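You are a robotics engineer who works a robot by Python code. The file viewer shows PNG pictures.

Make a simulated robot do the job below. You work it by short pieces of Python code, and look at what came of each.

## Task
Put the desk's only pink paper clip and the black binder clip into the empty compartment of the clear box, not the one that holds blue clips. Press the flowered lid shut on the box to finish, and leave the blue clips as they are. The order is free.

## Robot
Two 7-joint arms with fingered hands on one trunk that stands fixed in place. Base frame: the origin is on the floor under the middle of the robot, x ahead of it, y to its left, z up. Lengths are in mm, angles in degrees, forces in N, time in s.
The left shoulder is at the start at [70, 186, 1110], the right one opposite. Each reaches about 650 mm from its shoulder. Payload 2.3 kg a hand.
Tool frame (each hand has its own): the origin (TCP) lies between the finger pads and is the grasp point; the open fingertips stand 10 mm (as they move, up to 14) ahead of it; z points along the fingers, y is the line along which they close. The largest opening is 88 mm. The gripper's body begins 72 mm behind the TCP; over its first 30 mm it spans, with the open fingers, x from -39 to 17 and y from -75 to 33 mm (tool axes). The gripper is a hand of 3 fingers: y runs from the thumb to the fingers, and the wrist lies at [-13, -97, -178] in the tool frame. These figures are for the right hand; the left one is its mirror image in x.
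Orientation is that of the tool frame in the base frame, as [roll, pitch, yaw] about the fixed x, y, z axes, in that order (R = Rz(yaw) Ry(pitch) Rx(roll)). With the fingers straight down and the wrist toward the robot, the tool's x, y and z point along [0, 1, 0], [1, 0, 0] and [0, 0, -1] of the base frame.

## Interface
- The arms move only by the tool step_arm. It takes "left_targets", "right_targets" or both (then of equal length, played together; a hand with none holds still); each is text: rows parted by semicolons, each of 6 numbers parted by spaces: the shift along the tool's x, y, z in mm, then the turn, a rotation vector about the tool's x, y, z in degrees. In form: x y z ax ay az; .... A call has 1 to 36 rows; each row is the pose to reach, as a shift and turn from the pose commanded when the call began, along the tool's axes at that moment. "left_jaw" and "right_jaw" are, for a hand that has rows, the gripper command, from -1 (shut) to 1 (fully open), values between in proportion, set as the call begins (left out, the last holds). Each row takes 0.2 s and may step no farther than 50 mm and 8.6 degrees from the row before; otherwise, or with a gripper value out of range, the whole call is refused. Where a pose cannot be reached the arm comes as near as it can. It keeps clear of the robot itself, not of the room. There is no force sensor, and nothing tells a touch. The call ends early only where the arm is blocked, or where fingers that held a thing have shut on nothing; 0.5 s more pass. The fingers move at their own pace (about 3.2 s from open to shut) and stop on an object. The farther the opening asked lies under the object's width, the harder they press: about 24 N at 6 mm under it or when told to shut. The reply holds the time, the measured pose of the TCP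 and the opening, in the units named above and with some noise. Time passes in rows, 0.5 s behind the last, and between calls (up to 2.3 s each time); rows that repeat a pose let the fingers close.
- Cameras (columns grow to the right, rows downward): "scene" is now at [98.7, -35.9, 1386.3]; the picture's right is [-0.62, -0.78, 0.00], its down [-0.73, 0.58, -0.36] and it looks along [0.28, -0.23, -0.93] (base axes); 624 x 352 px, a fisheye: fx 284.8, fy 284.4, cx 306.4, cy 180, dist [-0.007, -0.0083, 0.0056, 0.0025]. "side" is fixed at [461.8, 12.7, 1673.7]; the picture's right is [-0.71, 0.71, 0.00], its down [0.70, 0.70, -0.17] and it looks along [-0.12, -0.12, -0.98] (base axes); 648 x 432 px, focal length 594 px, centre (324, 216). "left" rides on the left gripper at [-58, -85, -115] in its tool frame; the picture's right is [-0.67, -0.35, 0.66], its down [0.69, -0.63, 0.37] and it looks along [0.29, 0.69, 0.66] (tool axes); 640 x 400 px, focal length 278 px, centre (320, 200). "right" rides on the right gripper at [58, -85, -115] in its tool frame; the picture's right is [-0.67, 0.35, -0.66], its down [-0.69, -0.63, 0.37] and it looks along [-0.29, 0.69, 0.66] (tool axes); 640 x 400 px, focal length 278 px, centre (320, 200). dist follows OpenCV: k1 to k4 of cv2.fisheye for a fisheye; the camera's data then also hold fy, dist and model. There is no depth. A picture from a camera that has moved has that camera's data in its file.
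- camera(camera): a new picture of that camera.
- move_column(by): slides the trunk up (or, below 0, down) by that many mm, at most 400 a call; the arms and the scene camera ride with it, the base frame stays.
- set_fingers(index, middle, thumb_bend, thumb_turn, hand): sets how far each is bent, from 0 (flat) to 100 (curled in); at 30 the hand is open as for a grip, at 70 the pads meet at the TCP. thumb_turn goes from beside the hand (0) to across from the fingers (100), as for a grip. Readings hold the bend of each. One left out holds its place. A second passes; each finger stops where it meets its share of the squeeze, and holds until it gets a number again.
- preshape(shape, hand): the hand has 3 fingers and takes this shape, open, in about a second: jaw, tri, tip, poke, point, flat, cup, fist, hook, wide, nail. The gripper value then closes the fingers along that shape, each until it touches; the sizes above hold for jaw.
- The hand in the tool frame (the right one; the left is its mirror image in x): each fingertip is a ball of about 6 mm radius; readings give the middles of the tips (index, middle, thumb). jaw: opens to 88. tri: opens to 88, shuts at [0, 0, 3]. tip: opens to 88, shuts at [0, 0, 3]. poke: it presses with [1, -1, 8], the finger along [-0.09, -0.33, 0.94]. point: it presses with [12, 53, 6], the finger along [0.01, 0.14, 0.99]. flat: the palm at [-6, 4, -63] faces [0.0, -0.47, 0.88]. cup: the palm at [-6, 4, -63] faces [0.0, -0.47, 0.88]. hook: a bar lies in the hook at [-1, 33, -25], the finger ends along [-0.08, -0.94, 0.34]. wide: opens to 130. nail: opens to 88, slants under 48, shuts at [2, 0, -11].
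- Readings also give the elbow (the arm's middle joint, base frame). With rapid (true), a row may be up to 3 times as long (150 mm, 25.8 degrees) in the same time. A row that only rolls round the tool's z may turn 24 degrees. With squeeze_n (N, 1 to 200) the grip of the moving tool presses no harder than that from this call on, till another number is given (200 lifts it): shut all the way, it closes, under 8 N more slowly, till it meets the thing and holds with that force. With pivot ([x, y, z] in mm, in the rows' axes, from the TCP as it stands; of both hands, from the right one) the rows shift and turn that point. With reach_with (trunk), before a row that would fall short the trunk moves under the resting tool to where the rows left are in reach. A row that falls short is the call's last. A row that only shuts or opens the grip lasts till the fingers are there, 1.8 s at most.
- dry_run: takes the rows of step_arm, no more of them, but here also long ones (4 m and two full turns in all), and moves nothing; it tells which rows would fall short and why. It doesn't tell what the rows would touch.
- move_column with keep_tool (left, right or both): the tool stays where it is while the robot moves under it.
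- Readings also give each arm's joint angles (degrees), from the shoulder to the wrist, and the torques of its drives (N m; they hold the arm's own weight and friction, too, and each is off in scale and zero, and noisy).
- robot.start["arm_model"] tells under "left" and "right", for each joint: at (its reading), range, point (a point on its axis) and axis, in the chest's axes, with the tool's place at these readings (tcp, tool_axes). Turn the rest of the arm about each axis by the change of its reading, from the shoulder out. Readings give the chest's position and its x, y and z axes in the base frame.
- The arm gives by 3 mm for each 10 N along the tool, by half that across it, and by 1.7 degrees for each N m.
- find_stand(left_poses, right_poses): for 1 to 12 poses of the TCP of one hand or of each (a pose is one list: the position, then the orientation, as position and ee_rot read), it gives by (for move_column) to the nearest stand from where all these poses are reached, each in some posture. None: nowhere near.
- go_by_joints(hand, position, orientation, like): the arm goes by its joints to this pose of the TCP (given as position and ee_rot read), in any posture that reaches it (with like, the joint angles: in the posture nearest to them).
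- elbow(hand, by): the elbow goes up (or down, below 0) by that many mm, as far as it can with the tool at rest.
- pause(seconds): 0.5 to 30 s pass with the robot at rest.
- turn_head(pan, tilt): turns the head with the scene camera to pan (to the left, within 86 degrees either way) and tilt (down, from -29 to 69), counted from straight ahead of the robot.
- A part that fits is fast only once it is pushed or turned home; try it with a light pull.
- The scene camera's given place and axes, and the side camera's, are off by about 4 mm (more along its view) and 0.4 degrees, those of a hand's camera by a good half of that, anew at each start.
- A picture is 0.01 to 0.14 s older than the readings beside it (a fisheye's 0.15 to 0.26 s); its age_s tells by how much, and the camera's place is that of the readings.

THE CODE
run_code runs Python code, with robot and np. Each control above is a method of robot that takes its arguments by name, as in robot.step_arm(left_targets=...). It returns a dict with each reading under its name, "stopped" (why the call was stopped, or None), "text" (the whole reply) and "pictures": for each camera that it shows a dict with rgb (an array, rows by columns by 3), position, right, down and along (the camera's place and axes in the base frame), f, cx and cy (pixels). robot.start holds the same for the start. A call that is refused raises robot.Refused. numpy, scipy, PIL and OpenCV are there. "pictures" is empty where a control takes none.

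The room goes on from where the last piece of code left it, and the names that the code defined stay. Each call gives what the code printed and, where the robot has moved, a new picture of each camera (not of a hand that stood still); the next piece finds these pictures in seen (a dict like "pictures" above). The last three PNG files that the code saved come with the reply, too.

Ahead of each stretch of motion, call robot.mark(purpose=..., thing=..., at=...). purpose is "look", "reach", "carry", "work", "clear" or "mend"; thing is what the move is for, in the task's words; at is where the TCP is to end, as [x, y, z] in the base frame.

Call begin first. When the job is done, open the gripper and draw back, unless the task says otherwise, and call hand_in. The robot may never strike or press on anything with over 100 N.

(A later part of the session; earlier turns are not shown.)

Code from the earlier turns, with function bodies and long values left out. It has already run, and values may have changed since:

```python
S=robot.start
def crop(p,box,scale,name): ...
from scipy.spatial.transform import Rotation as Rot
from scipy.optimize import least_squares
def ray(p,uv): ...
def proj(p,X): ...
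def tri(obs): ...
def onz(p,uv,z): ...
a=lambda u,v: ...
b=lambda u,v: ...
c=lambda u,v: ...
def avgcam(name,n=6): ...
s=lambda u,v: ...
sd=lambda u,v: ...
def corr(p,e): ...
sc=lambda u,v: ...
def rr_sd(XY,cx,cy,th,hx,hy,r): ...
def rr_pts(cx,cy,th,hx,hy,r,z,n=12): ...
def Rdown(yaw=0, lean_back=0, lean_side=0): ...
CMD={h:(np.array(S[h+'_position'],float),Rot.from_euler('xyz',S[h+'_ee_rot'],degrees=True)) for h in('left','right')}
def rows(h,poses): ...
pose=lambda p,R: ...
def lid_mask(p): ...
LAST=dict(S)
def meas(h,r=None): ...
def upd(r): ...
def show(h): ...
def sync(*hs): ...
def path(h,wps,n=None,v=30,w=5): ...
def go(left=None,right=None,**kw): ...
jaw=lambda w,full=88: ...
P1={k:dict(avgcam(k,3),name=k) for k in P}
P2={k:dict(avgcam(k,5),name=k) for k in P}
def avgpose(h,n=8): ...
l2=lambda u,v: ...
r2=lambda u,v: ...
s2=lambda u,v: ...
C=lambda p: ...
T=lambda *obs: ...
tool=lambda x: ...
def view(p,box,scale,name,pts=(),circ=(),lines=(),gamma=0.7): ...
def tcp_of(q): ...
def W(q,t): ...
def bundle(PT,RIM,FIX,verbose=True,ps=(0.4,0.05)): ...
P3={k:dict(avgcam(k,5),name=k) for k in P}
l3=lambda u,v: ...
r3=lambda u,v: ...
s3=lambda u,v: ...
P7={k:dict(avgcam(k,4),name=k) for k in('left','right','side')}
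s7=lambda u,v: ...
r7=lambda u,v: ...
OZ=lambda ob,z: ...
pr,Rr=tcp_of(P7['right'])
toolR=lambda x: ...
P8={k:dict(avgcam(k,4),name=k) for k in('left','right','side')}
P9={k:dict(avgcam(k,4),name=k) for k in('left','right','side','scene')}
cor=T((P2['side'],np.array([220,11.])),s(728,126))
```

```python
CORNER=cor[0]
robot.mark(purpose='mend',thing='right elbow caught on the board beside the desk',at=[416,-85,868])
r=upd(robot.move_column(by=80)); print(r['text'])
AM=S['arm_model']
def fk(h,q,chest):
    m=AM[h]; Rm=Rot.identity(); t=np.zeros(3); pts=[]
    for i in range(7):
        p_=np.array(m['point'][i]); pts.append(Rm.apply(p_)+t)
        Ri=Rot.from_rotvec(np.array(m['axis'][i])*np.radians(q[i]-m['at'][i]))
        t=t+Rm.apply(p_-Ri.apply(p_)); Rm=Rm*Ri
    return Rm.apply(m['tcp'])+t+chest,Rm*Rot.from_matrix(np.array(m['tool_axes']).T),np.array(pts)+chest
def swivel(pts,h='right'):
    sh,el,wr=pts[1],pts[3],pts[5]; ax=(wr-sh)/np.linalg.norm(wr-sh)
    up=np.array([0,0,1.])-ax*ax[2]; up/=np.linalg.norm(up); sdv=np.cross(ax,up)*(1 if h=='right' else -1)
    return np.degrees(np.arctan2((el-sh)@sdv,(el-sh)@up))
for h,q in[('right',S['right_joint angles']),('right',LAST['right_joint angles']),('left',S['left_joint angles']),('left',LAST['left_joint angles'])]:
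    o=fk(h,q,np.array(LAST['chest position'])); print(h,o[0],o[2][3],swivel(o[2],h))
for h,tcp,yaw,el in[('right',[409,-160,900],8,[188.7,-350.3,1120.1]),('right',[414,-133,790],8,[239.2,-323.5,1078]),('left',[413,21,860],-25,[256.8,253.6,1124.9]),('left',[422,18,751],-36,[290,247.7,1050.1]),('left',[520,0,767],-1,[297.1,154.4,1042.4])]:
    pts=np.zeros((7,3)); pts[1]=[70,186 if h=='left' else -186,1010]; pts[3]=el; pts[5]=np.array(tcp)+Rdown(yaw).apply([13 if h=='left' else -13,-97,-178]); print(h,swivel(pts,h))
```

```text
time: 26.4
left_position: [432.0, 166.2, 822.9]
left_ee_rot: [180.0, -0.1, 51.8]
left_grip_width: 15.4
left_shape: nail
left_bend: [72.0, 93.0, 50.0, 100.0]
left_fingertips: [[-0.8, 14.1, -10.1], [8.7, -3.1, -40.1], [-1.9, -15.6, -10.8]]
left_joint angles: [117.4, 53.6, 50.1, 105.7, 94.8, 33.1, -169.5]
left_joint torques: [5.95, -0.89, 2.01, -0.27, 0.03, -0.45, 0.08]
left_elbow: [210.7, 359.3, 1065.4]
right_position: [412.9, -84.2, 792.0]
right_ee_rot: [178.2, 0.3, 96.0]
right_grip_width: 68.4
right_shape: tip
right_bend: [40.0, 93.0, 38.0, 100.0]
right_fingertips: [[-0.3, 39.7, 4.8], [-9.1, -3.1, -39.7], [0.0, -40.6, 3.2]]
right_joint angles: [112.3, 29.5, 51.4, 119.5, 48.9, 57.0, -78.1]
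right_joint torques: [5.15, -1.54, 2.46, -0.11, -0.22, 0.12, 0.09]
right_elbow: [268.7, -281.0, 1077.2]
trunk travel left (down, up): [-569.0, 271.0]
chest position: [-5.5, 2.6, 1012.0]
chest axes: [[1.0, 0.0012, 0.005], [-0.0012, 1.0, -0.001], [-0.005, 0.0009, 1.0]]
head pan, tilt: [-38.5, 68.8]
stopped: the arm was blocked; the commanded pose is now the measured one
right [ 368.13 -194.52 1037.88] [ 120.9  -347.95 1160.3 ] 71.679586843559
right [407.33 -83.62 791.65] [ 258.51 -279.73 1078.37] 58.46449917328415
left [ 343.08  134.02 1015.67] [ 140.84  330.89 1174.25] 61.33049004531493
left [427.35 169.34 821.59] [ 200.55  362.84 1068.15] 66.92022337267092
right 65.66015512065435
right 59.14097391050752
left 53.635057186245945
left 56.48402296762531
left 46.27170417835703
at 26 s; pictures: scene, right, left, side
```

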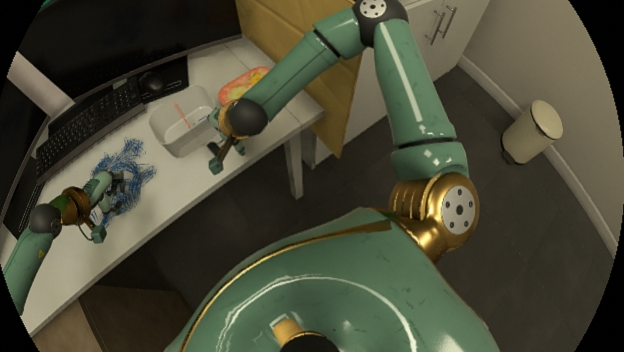

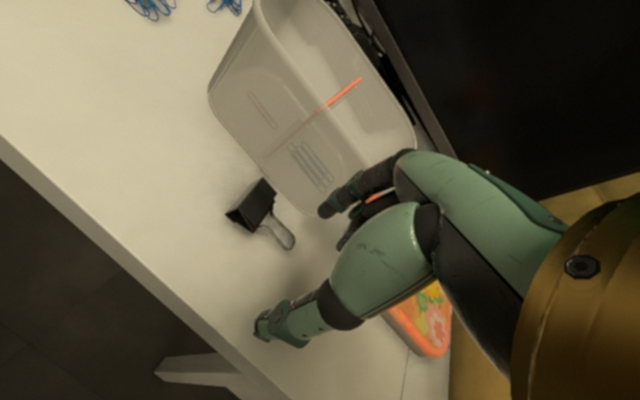

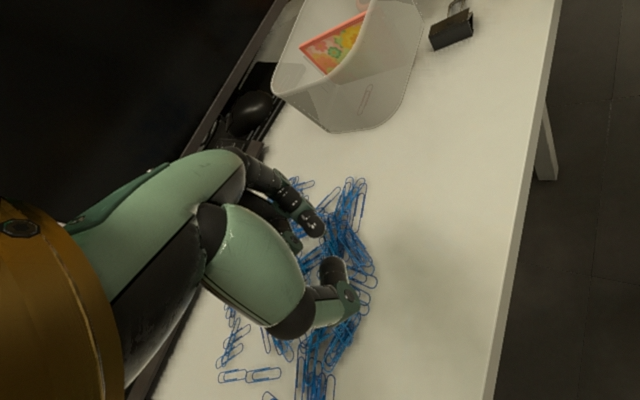

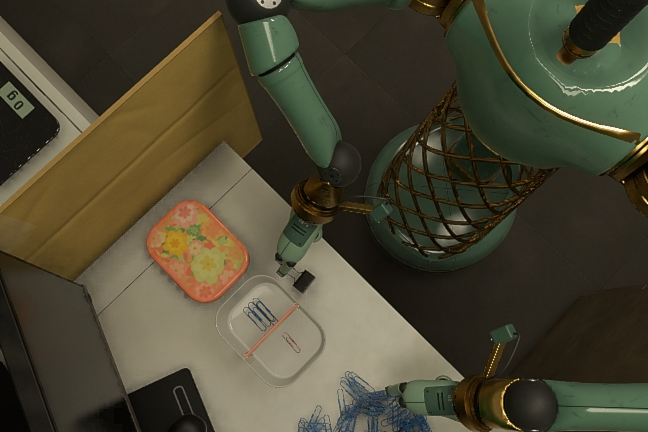

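```python
def ik(h,p,R,sw,chest,q0):
    def f(q):
        t,Rm,pts=fk(h,q,chest); return np.r_[t-p,np.degrees((Rm.inv()*R).as_rotvec())*3,swivel(pts,h)-sw]
    o=least_squares(f,q0); return o.x,fk(h,o.x,chest)[2],np.abs(o.fun).max()
ch=np.array([4,1,1010.]); q0=np.array(LAST['right_joint angles'])
for p_ in([417,-84,790],[414,-94,805],[411,-104,825],[408,-112,850]):
    q,pts,e=ik('right',np.array(p_),Rdown(6,-2),58.5,ch,q0); print(p_,pts[3],np.linalg.norm(pts[3]-CORNER),e)
sync('right'); p0,R0=CMD['right']
robot.mark(purpose='mend',thing='right elbow caught on the board beside the desk',at=[404,-112,852])
r=go(right=path('right',[(p0+[-4,-14,18],R0),(p0+[-9,-28,60],R0)],n=5))
print(LAST['chest axes'],LAST['right_joint angles'])
```

```text
[417, -84, 790] [ 267.95 -281.54 1076.21] 40.610640017712875 1.1368683772161603e-13
[414, -94, 805] [ 258.28 -292.45 1086.64] 47.351564933563864 2.8421709430404007e-13
[411, -104, 825] [ 245.55 -303.29 1099.66] 62.965893135173395 5.684341886080801e-13
[408, -112, 850] [ 230.56 -312.01 1114.47] 83.87741752036065 3.9881342672742903e-10
right
  position=[412.0, -87.7, 795.4]
  ee_rot=[178.1, 0.3, 96.0]
  grip_width=68.4
  bend=[40.0, 93.0, 38.0, 100.0]
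  fingertips=[[-0.3, 39.7, 4.8], [-9.1, -3.1, -39.7], [0.0, -40.6, 3.2]]
  joint torques=[3.16, 0.27, 2.21, -0.62, -0.23, 0.13, 0.07]
  elbow=[266.0, -287.9, 1076.0]
  stopped stopped in row 2 (right hand): the arm was blocked; the commanded pose is now the measured one t 27.2 chest [-2.2, 3.7, 1011.7]
time: 27.2
left_position: [432.5, 166.1, 823.1]
left_ee_rot: [180.0, -0.1, 51.7]
left_grip_width: 15.4
left_shape: nail
left_bend: [72.0, 93.0, 50.0, 100.0]
left_fingertips: [[-0.8, 14.1, -10.1], [8.7, -3.1, -40.1], [-1.9, -15.6, -10.8]]
left_joint angles: [118.0, 53.5, 49.8, 106.6, 93.7, 33.2, -168.0]
left_joint torques: [5.3, -0.73, 1.92, -0.45, 0.02, -0.47, -0.03]
left_elbow: [208.2, 360.7, 1069.7]
right_position: [412.0, -87.7, 795.4]
right_ee_rot: [178.1, 0.3, 96.0]
right_grip_width: 68.4
right_shape: tip
right_bend: [40.0, 93.0, 38.0, 100.0]
right_fingertips: [[-0.3, 39.7, 4.8], [-9.1, -3.1, -39.7], [0.0, -40.6, 3.2]]
right_joint angles: [113.2, 30.6, 51.1, 121.0, 48.7, 57.2, -77.9]
right_joint torques: [3.16, 0.27, 2.21, -0.62, -0.23, 0.13, 0.07]
right_elbow: [266.0, -287.9, 1076.0]
right joints allow a turn about the tool's z of: [150.0, -40.0]
trunk travel left (down, up): [-569.0, 271.0]
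chest position: [-2.2, 3.7, 1011.7]
chest axes: [[1.0, 0.0004, 0.0024], [-0.0004, 1.0, -0.0039], [-0.0024, 0.0039, 1.0]]
head pan, tilt: [-38.5, 68.8]
stopped in row 2 (right hand): the arm was blocked; the commanded pose is now the measured one
[[1.0, 0.0004, 0.0024], [-0.0004, 1.0, -0.0039], [-0.0024, 0.0039, 1.0]] [113.2, 30.6, 51.1, 121.0, 48.7, 57.2, -77.9]
at 27 s; pictures: scene, side
```

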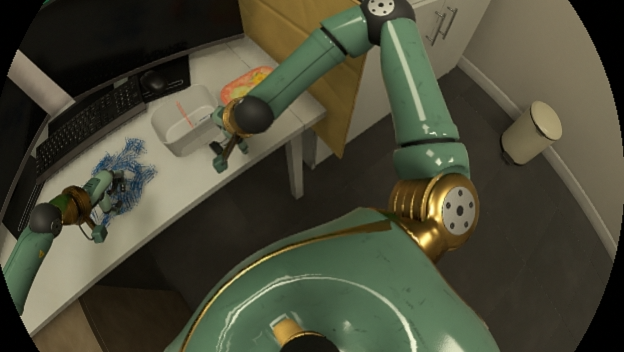

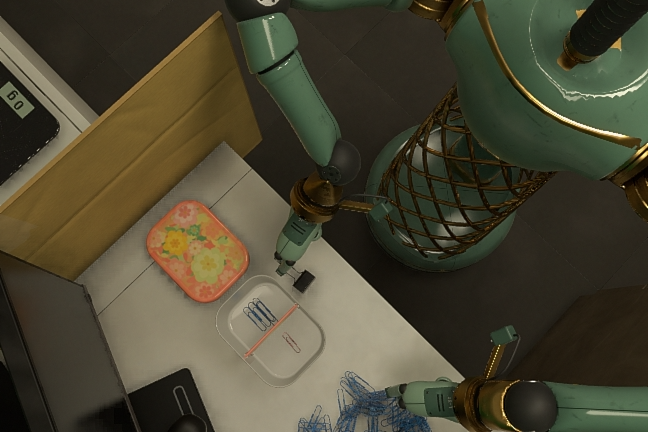

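```python
q0=np.array(LAST['right_joint angles']); t0,Rm0,pts0=fk('right',q0,ch); sw0=swivel(pts0); print(t0,pts0[3],pts0[5],sw0)
for d in np.eye(3)*20:
    q,pts,e=ik('right',t0+d,Rm0,sw0,ch,q0); print(d,pts[3]-pts0[3])
q,pts,e=ik('right',t0,Rm0,sw0-10,ch,q0); print('swivel-10',pts[3]-pts0[3])
q=dict(avgcam('side',3),name='side'); view(C(q),(190,0,330,90),8,'a.png',gamma=.6)
```

```text
[413.92 -88.49 792.65] [ 265.2  -285.37 1078.61] [ 313.07 -110.87  967.28] 58.52195191659575
[20.  0.  0.] [ 2.89  3.58 -3.15]
[ 0. 20.  0.] [ 8.37 17.29 -1.  ]
[ 0.  0. 20.] [-6.35 -2.72 12.54]
swivel-10 [-1.38 19.03 24.82]
at 27 s; pictures: a.png
```

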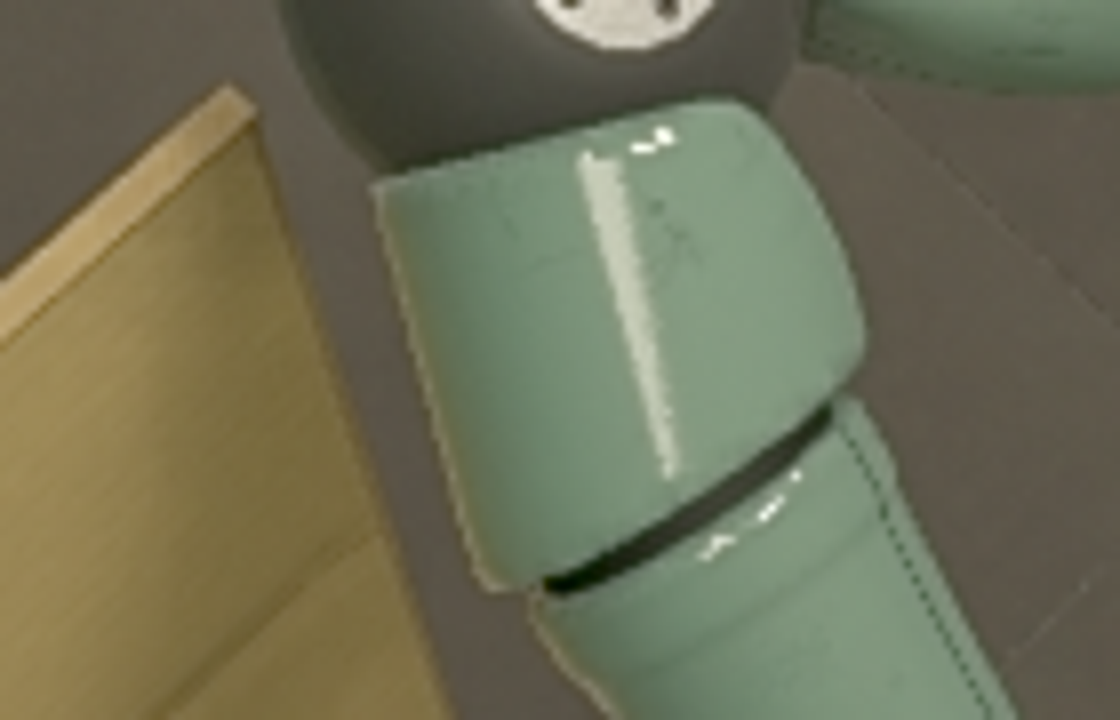

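```python
sync('right'); p0,R0=CMD['right']
robot.mark(purpose='mend',thing='right elbow caught on the board beside the desk',at=[406,-95,875])
r=go(right=[(p0+d,R0) for d in np.array([(-4,-5,35),(-6,-7,65),(-6,-7,80)])])
print(LAST['chest axes'],LAST['right_joint angles'])
```

```text
right
  position=[407.6, -95.4, 874.0]
  ee_rot=[178.4, 0.2, 95.9]
  grip_width=68.4
  bend=[40.0, 93.0, 38.0, 100.0]
  fingertips=[[-0.3, 39.7, 4.8], [-9.1, -3.1, -39.7], [0.0, -40.6, 3.2]]
  joint torques=[4.72, 0.34, 2.23, -0.83, -0.17, 0.01, 0.07]
  elbow=[227.2, -302.0, 1130.6]
  stopped None t 28.9 chest [4.5, 0.9, 1011.6]
[[1.0, 0.0, -0.0047], [0.0, 1.0, -0.0007], [0.0047, 0.0007, 1.0]] [130.3, 34.7, 54.8, 124.6, 69.5, 58.1, -90.0]
at 29 s; pictures: scene, right, left, side
```

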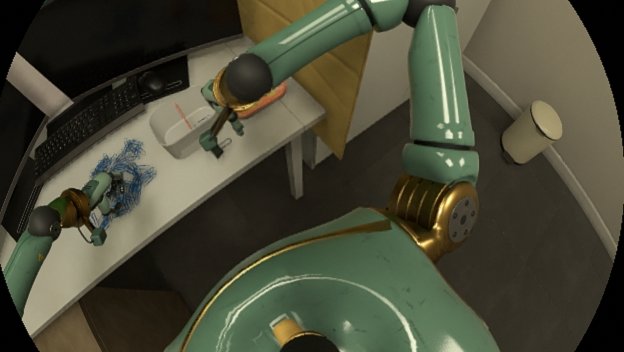

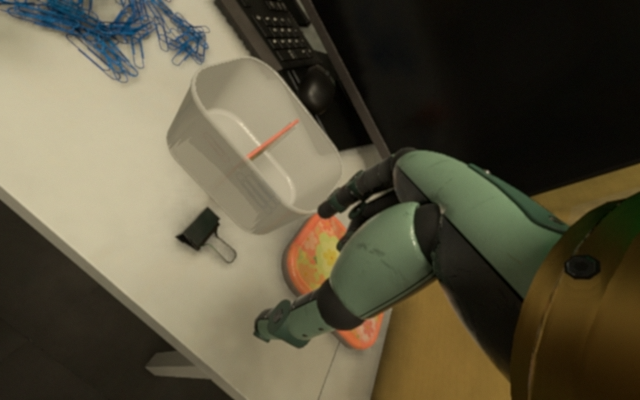

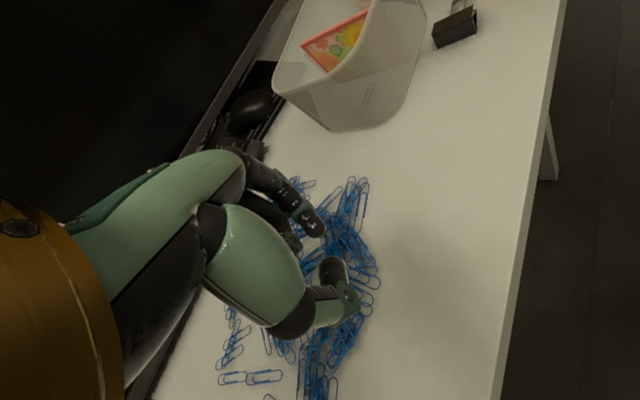

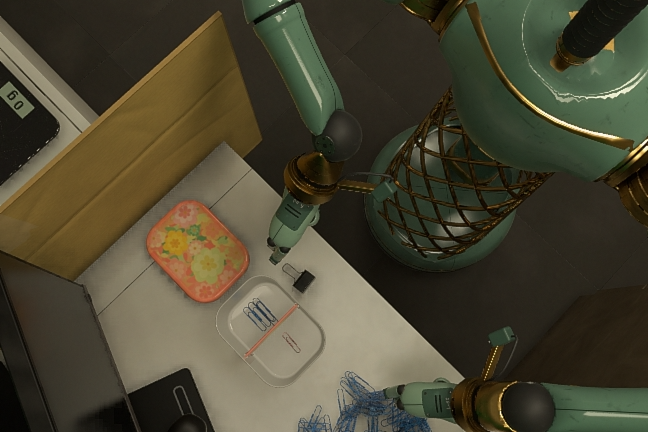

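```python
def board_d(pts):
    Q=np.r_[np.linspace(pts[1],pts[3],12),np.linspace(pts[3],pts[5],12)]
    lo=np.array([296,-315,500]);hi=np.array([1000,-307,1062])
    return np.linalg.norm(np.maximum(np.maximum(lo-Q,Q-hi),0),axis=1).min()
keys={'bc hover':([417,-50,800],Rdown(4,-3)),'bc':([420,-50,761],Rdown(4,-3)),'overbox':([518,20,850],Rdown(0)),'inbox':([518,20,770],Rdown(0)),'lidhover':([518,-201,850],Rdown(0)),'lid':([518,-201,752],Rdown(0)),'lidon':([518,-30,825],Rdown(0))}
q0=np.array(LAST['right_joint angles']); print('swivel now',swivel(fk('right',q0,ch)[2]))
for zc in(1010,1070,1110,1150):
    for k,(p_,R_) in keys.items():
        out=[]
        for sw in(30,45,60):
            q,pts,e=ik('right',np.array(p_),R_,sw,np.array([4,1,zc]),q0); out.append(f"sw{sw}: d={board_d(pts):.0f} el={pts[3].round(0)} q4={q[3]:.0f} q5={q[4]:.0f} q6={q[5]:.0f} q7={q[6]:.0f} e={e:.0f}")
        print(zc,k,' | '.join(out))
```

```text
swivel now 57.71258910409635
1010 bc hover sw30: d=144 el=[ 260. -191. 1139.] q4=117 q5=54 q6=42 q7=-54 e=0 | sw45: d=98 el=[ 272. -226. 1112.] q4=117 q5=54 q6=53 q7=-65 e=0 | sw60: d=58 el=[ 280. -253. 1076.] q4=117 q5=52 q6=63 q7=-74 e=0
1010 bc sw30: d=135 el=[ 277. -182. 1110.] q4=113 q5=45 q6=43 q7=-47 e=0 | sw45: d=93 el=[ 286. -217. 1084.] q4=113 q5=46 q6=53 q7=-59 e=0 | sw60: d=62 el=[ 288. -246. 1050.] q4=113 q5=44 q6=62 q7=-70 e=0
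1010 overbox sw30: d=181 el=[ 274. -127. 1101.] q4=63 q5=108 q6=44 q7=-111 e=0 | sw45: d=164 el=[ 284. -144. 1086.] q4=63 q5=94 q6=52 q7=-108 e=0 | sw60: d=150 el=[ 292. -157. 1066.] q4=63 q5=81 q6=60 q7=-109 e=0
1010 inbox sw30: d=184 el=[ 286. -118. 1054.] q4=60 q5=96 q6=37 q7=-99 e=0 | sw45: d=169 el=[ 293. -135. 1040.] q4=60 q5=84 q6=45 q7=-99 e=0 | sw60: d=156 el=[ 297. -149. 1022.] q4=60 q5=72 q6=53 q7=-102 e=0
1010 lidhover sw30: d=69 el=[ 245. -266. 1135.] q4=86 q5=109 q6=23 q7=-132 e=0 | sw45: d=45 el=[ 244. -294. 1114.] q4=86 q5=94 q6=33 q7=-127 e=0 | sw60: d=22 el=[ 244. -315. 1086.] q4=86 q5=84 q6=44 q7=-128 e=0
1010 lid sw30: d=47 el=[ 275. -266. 1075.] q4=83 q5=71 q6=17 q7=-98 e=0 | sw45: d=26 el=[ 269. -292. 1056.] q4=83 q5=69 q6=27 q7=-107 e=0 | sw60: d=15 el=[ 261. -311. 1030.] q4=83 q5=65 q6=36 q7=-115 e=0
1010 lidon sw30: d=152 el=[ 278. -162. 1105.] q4=74 q5=98 q6=37 q7=-104 e=0 | sw45: d=126 el=[ 287. -184. 1087.] q4=74 q5=86 q6=46 q7=-103 e=0 | sw60: d=106 el=[ 293. -201. 1063.] q4=74 q5=76 q6=55 q7=-105 e=0
1070 bc hover sw30: d=158 el=[ 284. -177. 1154.] q4=112 q5=41 q6=45 q7=-43 e=0 | sw45: d=116 el=[ 291. -212. 1129.] q4=112 q5=41 q6=53 q7=-56 e=0 | sw60: d=74 el=[ 292. -242. 1096.] q4=112 q5=40 q6=62 q7=-67 e=0
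1070 bc sw30: d=149 el=[ 294. -169. 1121.] q4=106 q5=35 q6=46 q7=-39 e=0 | sw45: d=109 el=[ 298. -204. 1098.] q4=106 q5=35 q6=53 q7=-52 e=0 | sw60: d=74 el=[ 295. -233. 1068.] q4=106 q5=33 q6=60 q7=-65 e=0
1070 overbox sw30: d=190 el=[ 284. -120. 1127.] q4=61 q5=99 q6=39 q7=-102 e=0 | sw45: d=172 el=[ 291. -138. 1113.] q4=61 q5=86 q6=47 q7=-101 e=0 | sw60: d=156 el=[ 297. -152. 1094.] q4=61 q5=74 q6=55 q7=-103 e=0
1070 inbox sw30: d=191 el=[ 287. -107. 1066.] q4=50 q5=92 q6=34 q7=-96 e=0 | sw45: d=179 el=[ 291. -122. 1055.] q4=50 q5=79 q6=40 q7=-97 e=0 | sw60: d=169 el=[ 293. -134. 1041.] q4=50 q5=68 q6=47 q7=-100 e=0
1070 lidhover sw30: d=74 el=[ 265. -267. 1161.] q4=86 q5=86 q6=19 q7=-111 e=0 | sw45: d=56 el=[ 260. -294. 1140.] q4=86 q5=78 q6=29 q7=-114 e=0 | sw60: d=34 el=[ 255. -315. 1113.] q4=86 q5=72 q6=39 q7=-119 e=0
1070 lid sw30: d=53 el=[ 287. -260. 1088.] q4=74 q5=53 q6=16 q7=-82 e=0 | sw45: d=31 el=[ 278. -283. 1071.] q4=74 q5=57 q6=23 q7=-98 e=0 | sw60: d=20 el=[ 268. -300. 1049.] q4=74 q5=55 q6=31 q7=-109 e=0
1070 lidon sw30: d=164 el=[ 291. -154. 1128.] q4=71 q5=87 q6=33 q7=-93 e=0 | sw45: d=139 el=[ 297. -177. 1111.] q4=71 q5=76 q6=42 q7=-95 e=0 | sw60: d=116 el=[ 299. -194. 1089.] q4=71 q5=67 q6=50 q7=-99 e=0
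1110 bc hover sw30: d=168 el=[ 294. -168. 1160.] q4=106 q5=34 q6=46 q7=-38 e=0 | sw45: d=128 el=[ 298. -203. 1137.] q4=106 q5=34 q6=53 q7=-52 e=0 | sw60: d=87 el=[ 295. -233. 1107.] q4=106 q5=33 q6=60 q7=-64 e=0
1110 bc sw30: d=157 el=[ 299. -161. 1125.] q4=98 q5=30 q6=46 q7=-36 e=0 | sw45: d=120 el=[ 300. -195. 1105.] q4=98 q5=29 q6=52 q7=-49 e=0 | sw60: d=85 el=[ 295. -224. 1078.] q4=98 q5=27 q6=57 q7=-62 e=0
1110 overbox sw30: d=199 el=[ 287. -114. 1139.] q4=57 q5=94 q6=36 q7=-98 e=0 | sw45: d=182 el=[ 294. -131. 1126.] q4=57 q5=82 q6=44 q7=-98 e=0 | sw60: d=167 el=[ 297. -145. 1109.] q4=57 q5=70 q6=51 q7=-101 e=0
1110 inbox sw30: d=200 el=[ 279.  -98. 1065.] q4=38 q5=94 q6=31 q7=-101 e=0 | sw45: d=192 el=[ 281. -109. 1058.] q4=38 q5=81 q6=36 q7=-101 e=0 | sw60: d=185 el=[ 282. -117. 1048.] q4=38 q5=68 q6=41 q7=-103 e=0
1110 lidhover sw30: d=77 el=[ 276. -265. 1174.] q4=82 q5=70 q6=17 q7=-97 e=0 | sw45: d=62 el=[ 269. -291. 1154.] q4=82 q5=68 q6=27 q7=-107 e=0 | sw60: d=43 el=[ 261. -311. 1128.] q4=82 q5=64 q6=36 q7=-114 e=0
1110 lid sw30: d=60 el=[ 289. -252. 1092.] q4=65 q5=46 q6=14 q7=-76 e=0 | sw45: d=40 el=[ 280. -272. 1078.] q4=65 q5=52 q6=20 q7=-95 e=0 | sw60: d=29 el=[ 270. -287. 1060.] q4=65 q5=51 q6=27 q7=-108 e=0
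1110 lidon sw30: d=173 el=[ 296. -148. 1138.] q4=67 q5=81 q6=31 q7=-88 e=0 | sw45: d=150 el=[ 299. -169. 1123.] q4=67 q5=71 q6=39 q7=-91 e=0 | sw60: d=127 el=[ 300. -186. 1102.] q4=67 q5=62 q6=47 q7=-96 e=0
1150 bc hover sw30: d=176 el=[ 299. -160. 1164.] q4=99 q5=29 q6=47 q7=-35 e=0 | sw45: d=139 el=[ 300. -195. 1144.] q4=99 q5=29 q6=52 q7=-48 e=0 | sw60: d=100 el=[ 295. -224. 1118.] q4=99 q5=27 q6=58 q7=-61 e=0
1150 bc sw30: d=166 el=[ 297. -154. 1128.] q4=89 q5=26 q6=45 q7=-34 e=0 | sw45: d=131 el=[ 297. -186. 1111.] q4=89 q5=25 q6=50 q7=-47 e=0 | sw60: d=98 el=[ 290. -213. 1088.] q4=89 q5=22 q6=54 q7=-60 e=0
1150 overbox sw30: d=209 el=[ 287. -107. 1146.] q4=50 q5=92 q6=34 q7=-96 e=0 | sw45: d=195 el=[ 291. -122. 1135.] q4=50 q5=79 q6=40 q7=-97 e=0 | sw60: d=181 el=[ 293. -134. 1121.] q4=50 q5=68 q6=47 q7=-100 e=0
1150 inbox sw30: d=216 el=[ 250.  -87. 1045.] q4=12 q5=107 q6=30 q7=-118 e=3 | sw45: d=216 el=[ 250.  -87. 1045.] q4=12 q5=96 q6=31 q7=-117 e=3 | sw60: d=216 el=[ 250.  -87. 1045.] q4=12 q5=82 q6=33 q7=-117 e=3
1150 lidhover sw30: d=79 el=[ 284. -262. 1183.] q4=77 q5=58 q6=16 q7=-86 e=0 | sw45: d=67 el=[ 276. -286. 1165.] q4=77 q5=60 q6=25 q7=-100 e=0 | sw60: d=52 el=[ 266. -304. 1142.] q4=77 q5=58 q6=33 q7=-111 e=0
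1150 lid sw30: d=70 el=[ 285. -241. 1091.] q4=52 q5=47 q6=11 q7=-78 e=0 | sw45: d=55 el=[ 278. -256. 1081.] q4=52 q5=52 q6=16 q7=-97 e=0 | sw60: d=47 el=[ 268. -267. 1067.] q4=52 q5=51 q6=21 q7=-111 e=0
1150 lidon sw30: d=183 el=[ 296. -141. 1144.] q4=59 q5=77 q6=29 q7=-86 e=0 | sw45: d=163 el=[ 298. -159. 1131.] q4=59 q5=68 q6=36 q7=-90 e=0 | sw60: d=142 el=[ 297. -175. 1114.] q4=59 q5=59 q6=43 q7=-95 e=0
at 29 s; pictures: none, as the robot has not moved
```

```python
robot.mark(purpose='reach',thing='black binder clip',at=[426,-50,761])
r=upd(robot.move_column(by=90,keep_tool='right')); show('right')
def chest(): return np.array(LAST['chest position'])
def clearance(pp,sw=None):
    q=np.array(LAST['right_joint angles']); sw=sw or swivel(fk('right',q,chest())[2]); out=[]
    for p_,R_ in pp:
        q,pts,e=ik('right',p_,R_,sw,chest(),q); out.append(round(board_d(pts)))
    print('swivel',round(sw),'clear',out); return min(out)
def sync2(h):
    q=dict(robot.camera(camera=h)['pictures'][h],name=h); a_,b_=tcp_of(q),meas(h); CMD[h]=((a_[0]+b_[0])/2,a_[1])
sync2('right'); sync2('left')
pp=path('right',[([410,-56,850],Rdown(4,-3)),([416,-50,779],Rdown(4,-3))],n=8)
if not r['stopped'] and clearance(pp)>65:
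    r=go(right=pp)
P8={k:dict(avgcam(k,4),name=k) for k in('left','right','side')}
print(tcp_of(P8['right'])[0])
view(C(P8['side']),(255,235,345,325),12,'c.png')
view(C(P8['right']),(220,130,420,350),5,'b.png',gamma=.5)
view(C(P8['left']),(340,0,500,140),7,'a.png',gamma=.5)
```

```text
right
  position=[409.5, -93.8, 873.8]
  ee_rot=[178.4, 0.2, 95.9]
  grip_width=68.4
  bend=[40.0, 93.0, 38.0, 100.0]
  fingertips=[[-0.3, 39.7, 4.8], [-9.1, -3.1, -39.7], [0.0, -40.6, 3.2]]
  joint torques=[5.25, 0.79, 2.43, 0.03, -0.07, 0.07, 0.01]
  elbow=[264.1, -291.6, 1167.5]
  stopped None t 30.9 chest [6.4, 1.3, 1099.4]
swivel 59 clear [98, 101, 102, 97, 92, 87, 85, 84]
right
  position=[416.2, -50.1, 780.4]
  ee_rot=[177.0, 0.3, 94.3]
  grip_width=68.4
  bend=[40.0, 93.0, 38.0, 100.0]
  fingertips=[[-0.3, 39.7, 4.8], [-9.1, -3.1, -39.7], [0.0, -40.6, 3.2]]
  joint torques=[5.54, 0.0, 2.26, -0.03, -0.11, 0.12, 0.02]
  elbow=[295.8, -233.6, 1089.5]
  stopped None t 33.6 chest [6.8, 2.2, 1103.5]
[414.9  -50.22 781.67]
at 34 s; pictures: scene, right, left, side, c.png, b.png, a.png
```

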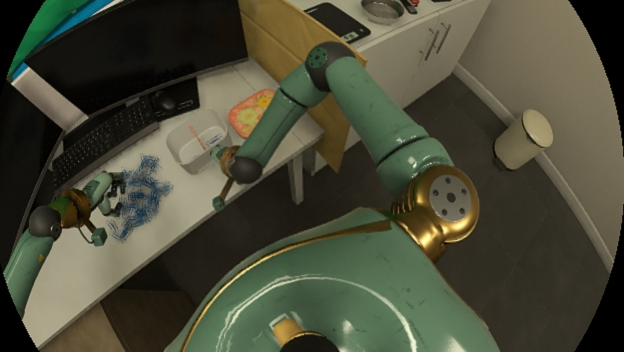

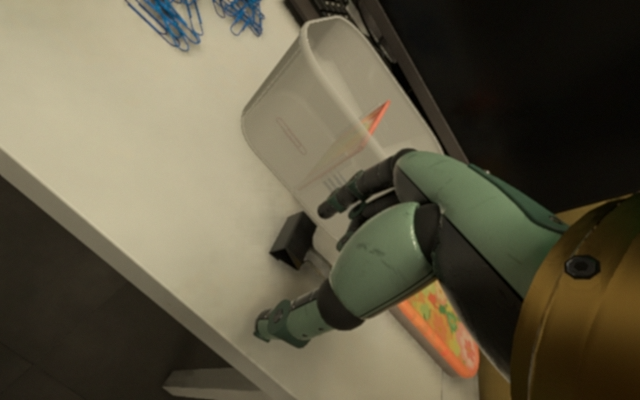

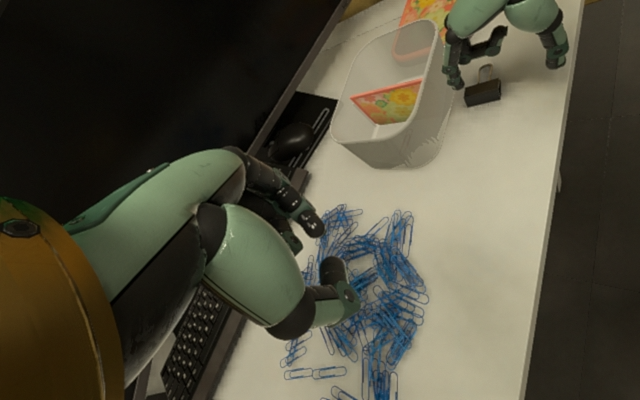

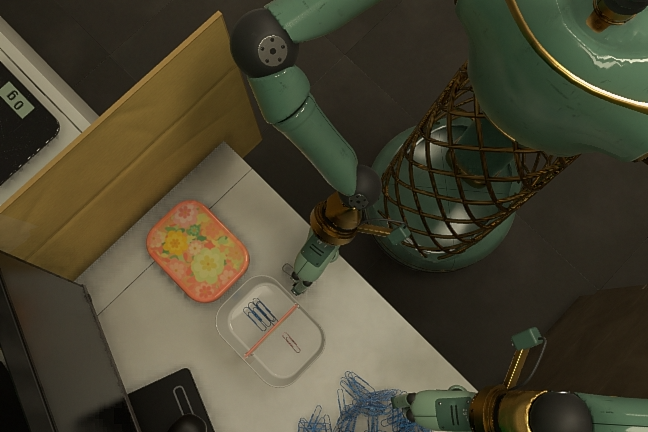

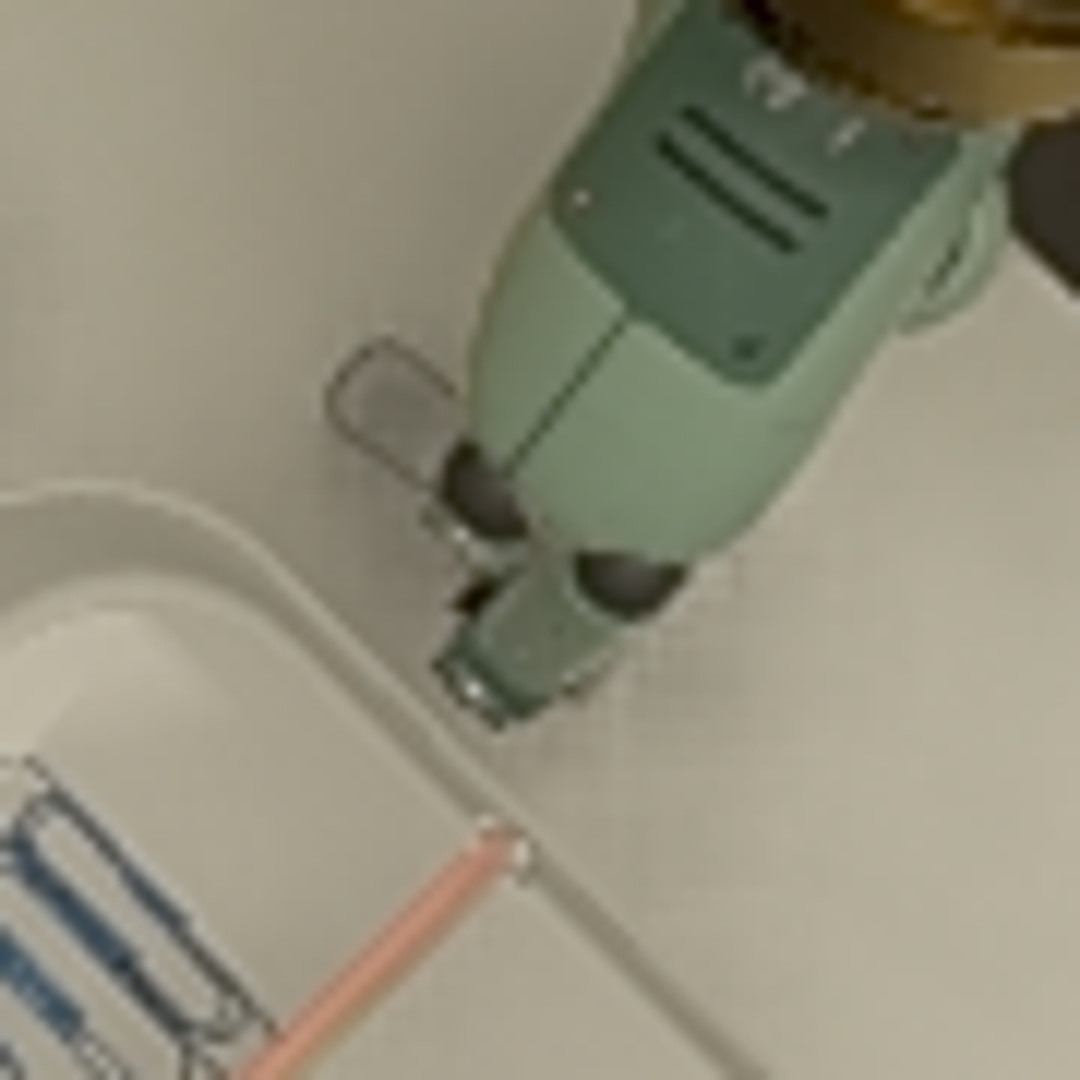

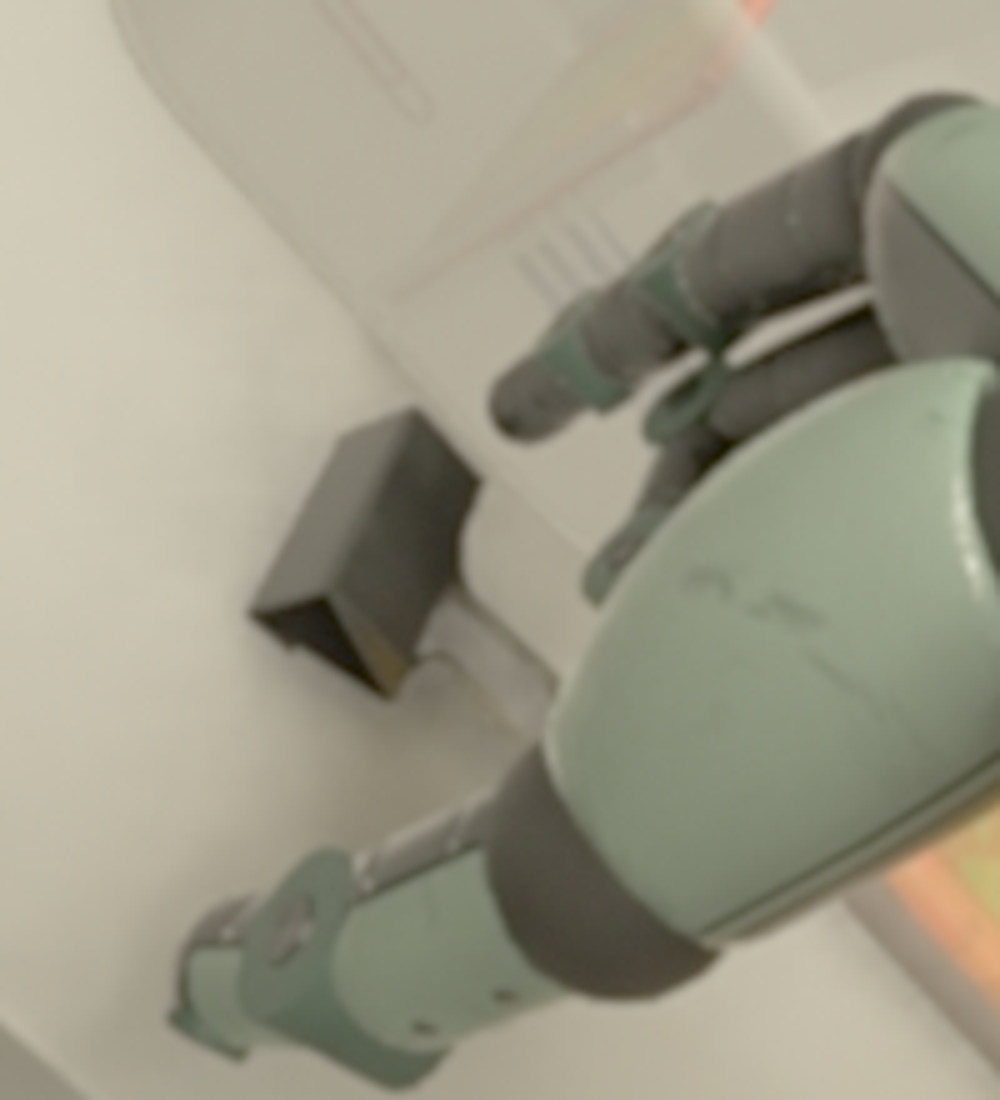

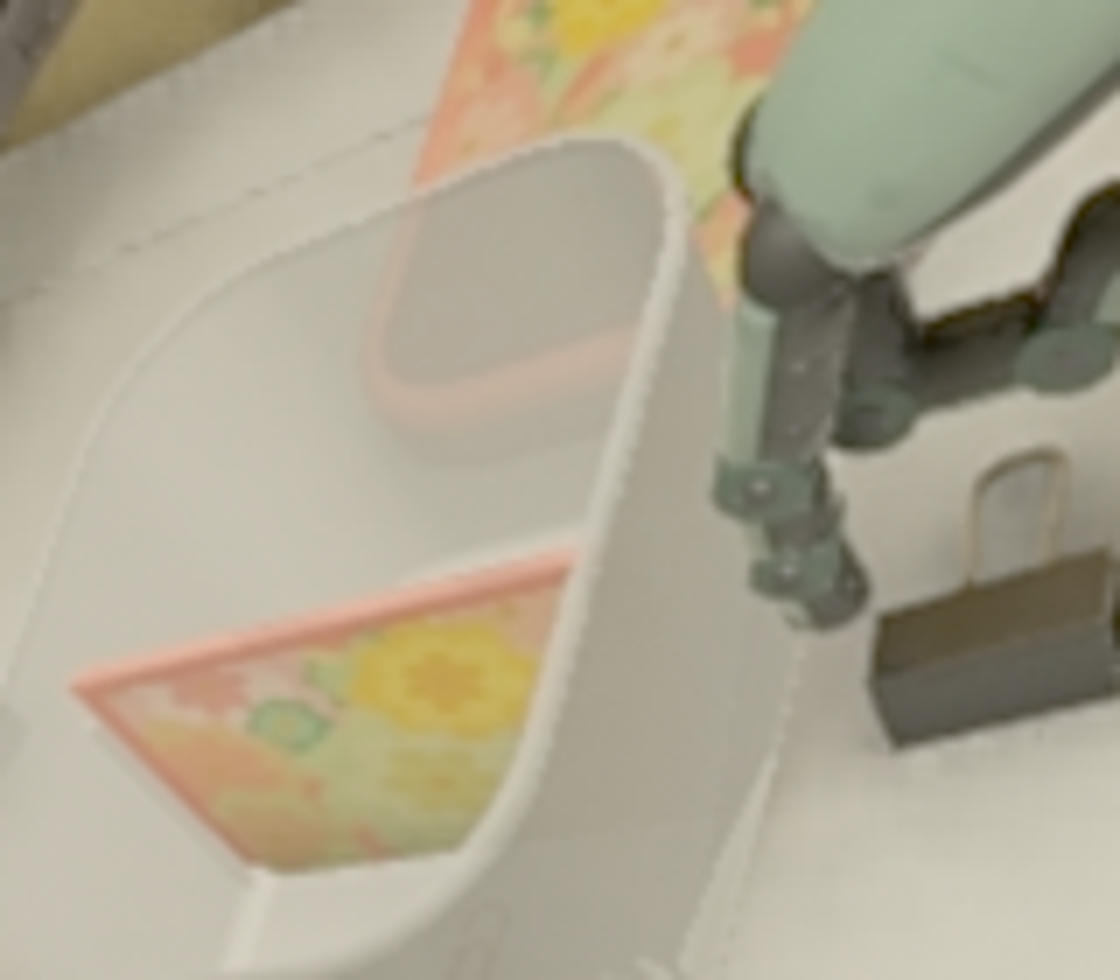

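```python
r8=lambda u,v:(P8['right'],np.array([220+u/5,130+v/5])); s8=lambda u,v:(P8['side'],np.array([255+u/12,235+v/12])); l8=lambda u,v:(P8['left'],np.array([340+u/7,v/7]))
rt=LAST['right_fingertips']
print('index tip',W(P8['right'],rt[0]),'thumb',W(P8['right'],rt[2]))
for dz in(0,1.5):
  for n,u,z in[('topfar',(415,409),765),('topnear',(327,594),765),('edgefar',(481,481),765),('botnear',(248,610),750.5),('botfar',(340,440),750.5),('foot',(330,275),753),('foot',(560,535),753)]: print(n,OZ(r8(*u),z+dz))
print('side finger',OZ(s8(430,662),790),OZ(s8(495,732),790),'clip',OZ(s8(455,603),755),OZ(s8(572,700),765))
print('left cam: tip',T(l8(828,590),r8(530,403)),'clip',T(l8(868,683),r8(415,409)))
```

```text
index tip [454.71 -47.55 778.96] thumb [374.63 -53.25 776.35]
topfar [451.27 -39.47 765.  ]
topnear [419.09 -43.61 765.  ]
edgefar [451.28 -53.22 765.  ]
botnear [419.9  -41.23 750.5 ]
botfar [450.83 -37.68 750.5 ]
foot [469.5  -20.76 753.  ]
foot [468.53 -74.58 753.  ]
topfar [449.72 -38.98 766.5 ]
topnear [417.92 -43.07 766.5 ]
edgefar [449.74 -52.57 766.5 ]
botnear [418.84 -40.77 752.  ]
botfar [449.44 -37.26 752.  ]
foot [467.89 -20.52 754.5 ]
foot [466.93 -73.76 754.5 ]
side finger [458.31 -50.92 790.  ] [458.71 -39.13 790.  ] clip [450.7  -56.51 755.  ] [448.99 -36.51 765.  ]
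left cam: tip (array([453.83, -47.43, 778.4 ]), [array([-0.2, -0.3]), array([-0.5,  0. ])]) clip (array([450.18, -39.  , 765.68]), [array([-0.2, -0.3]), array([-0.5,  0.1])])
at 34 s; pictures: none, as the robot has not moved
```

```python
p0,R0=CMD['right']
r=go(right=[(p0+d,R0) for d in np.array([(3.5,0,-3),(5,0,-7),(5,0,-12),(5,0,-17)])])
view(C(dict(robot.camera(camera='side')['pictures']['side'],name='side')),(255,235,345,325),12,'c.png')
p1=CMD['right'][0]
if not r['stopped']:
    r=go(right=[(p1+np.array([6.5,0.8,-2])*u,Rdown(4+u,-3+3*u)) for u in (0.12,0.28,0.45,0.62,0.8,1,1,1)],right_jaw=-1,squeeze_n=12)
P9={k:dict(avgcam(k,4),name=k) for k in('left','right','side')}
view(C(P9['right']),(220,130,420,350),5,'b.png',gamma=.5)
view(C(P9['left']),(410,10,570,140),7,'a.png',gamma=.5)
```

```text
right
  position=[421.1, -49.4, 760.3]
  ee_rot=[177.0, 0.3, 94.3]
  grip_width=68.4
  bend=[40.0, 93.0, 38.0, 100.0]
  fingertips=[[-0.3, 39.7, 4.8], [-9.1, -3.1, -39.7], [0.0, -40.6, 3.2]]
  joint torques=[4.79, 0.09, 1.74, 0.08, -0.12, -0.02, 0.04]
  elbow=[294.2, -230.0, 1076.7]
  stopped None t 34.9 chest [6.7, 2.3, 1103.6]
right
  position=[430.5, -50.9, 760.0]
  ee_rot=[179.8, 0.2, 95.1]
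  grip_width=23.2
  bend=[57.0, 93.0, 57.0, 100.0]
  fingertips=[[0.3, 18.3, 3.5], [-9.1, -3.1, -39.7], [-0.2, -23.1, 2.4]]
  joint torques=[4.45, 0.71, 1.4, 0.5, 0.17, -0.02, 0.01]
  elbow=[295.5, -225.3, 1084.3]
  stopped None t 36.9 chest [6.6, 2.4, 1103.6]
at 37 s; pictures: scene, right, side, c.png, b.png, a.png
```

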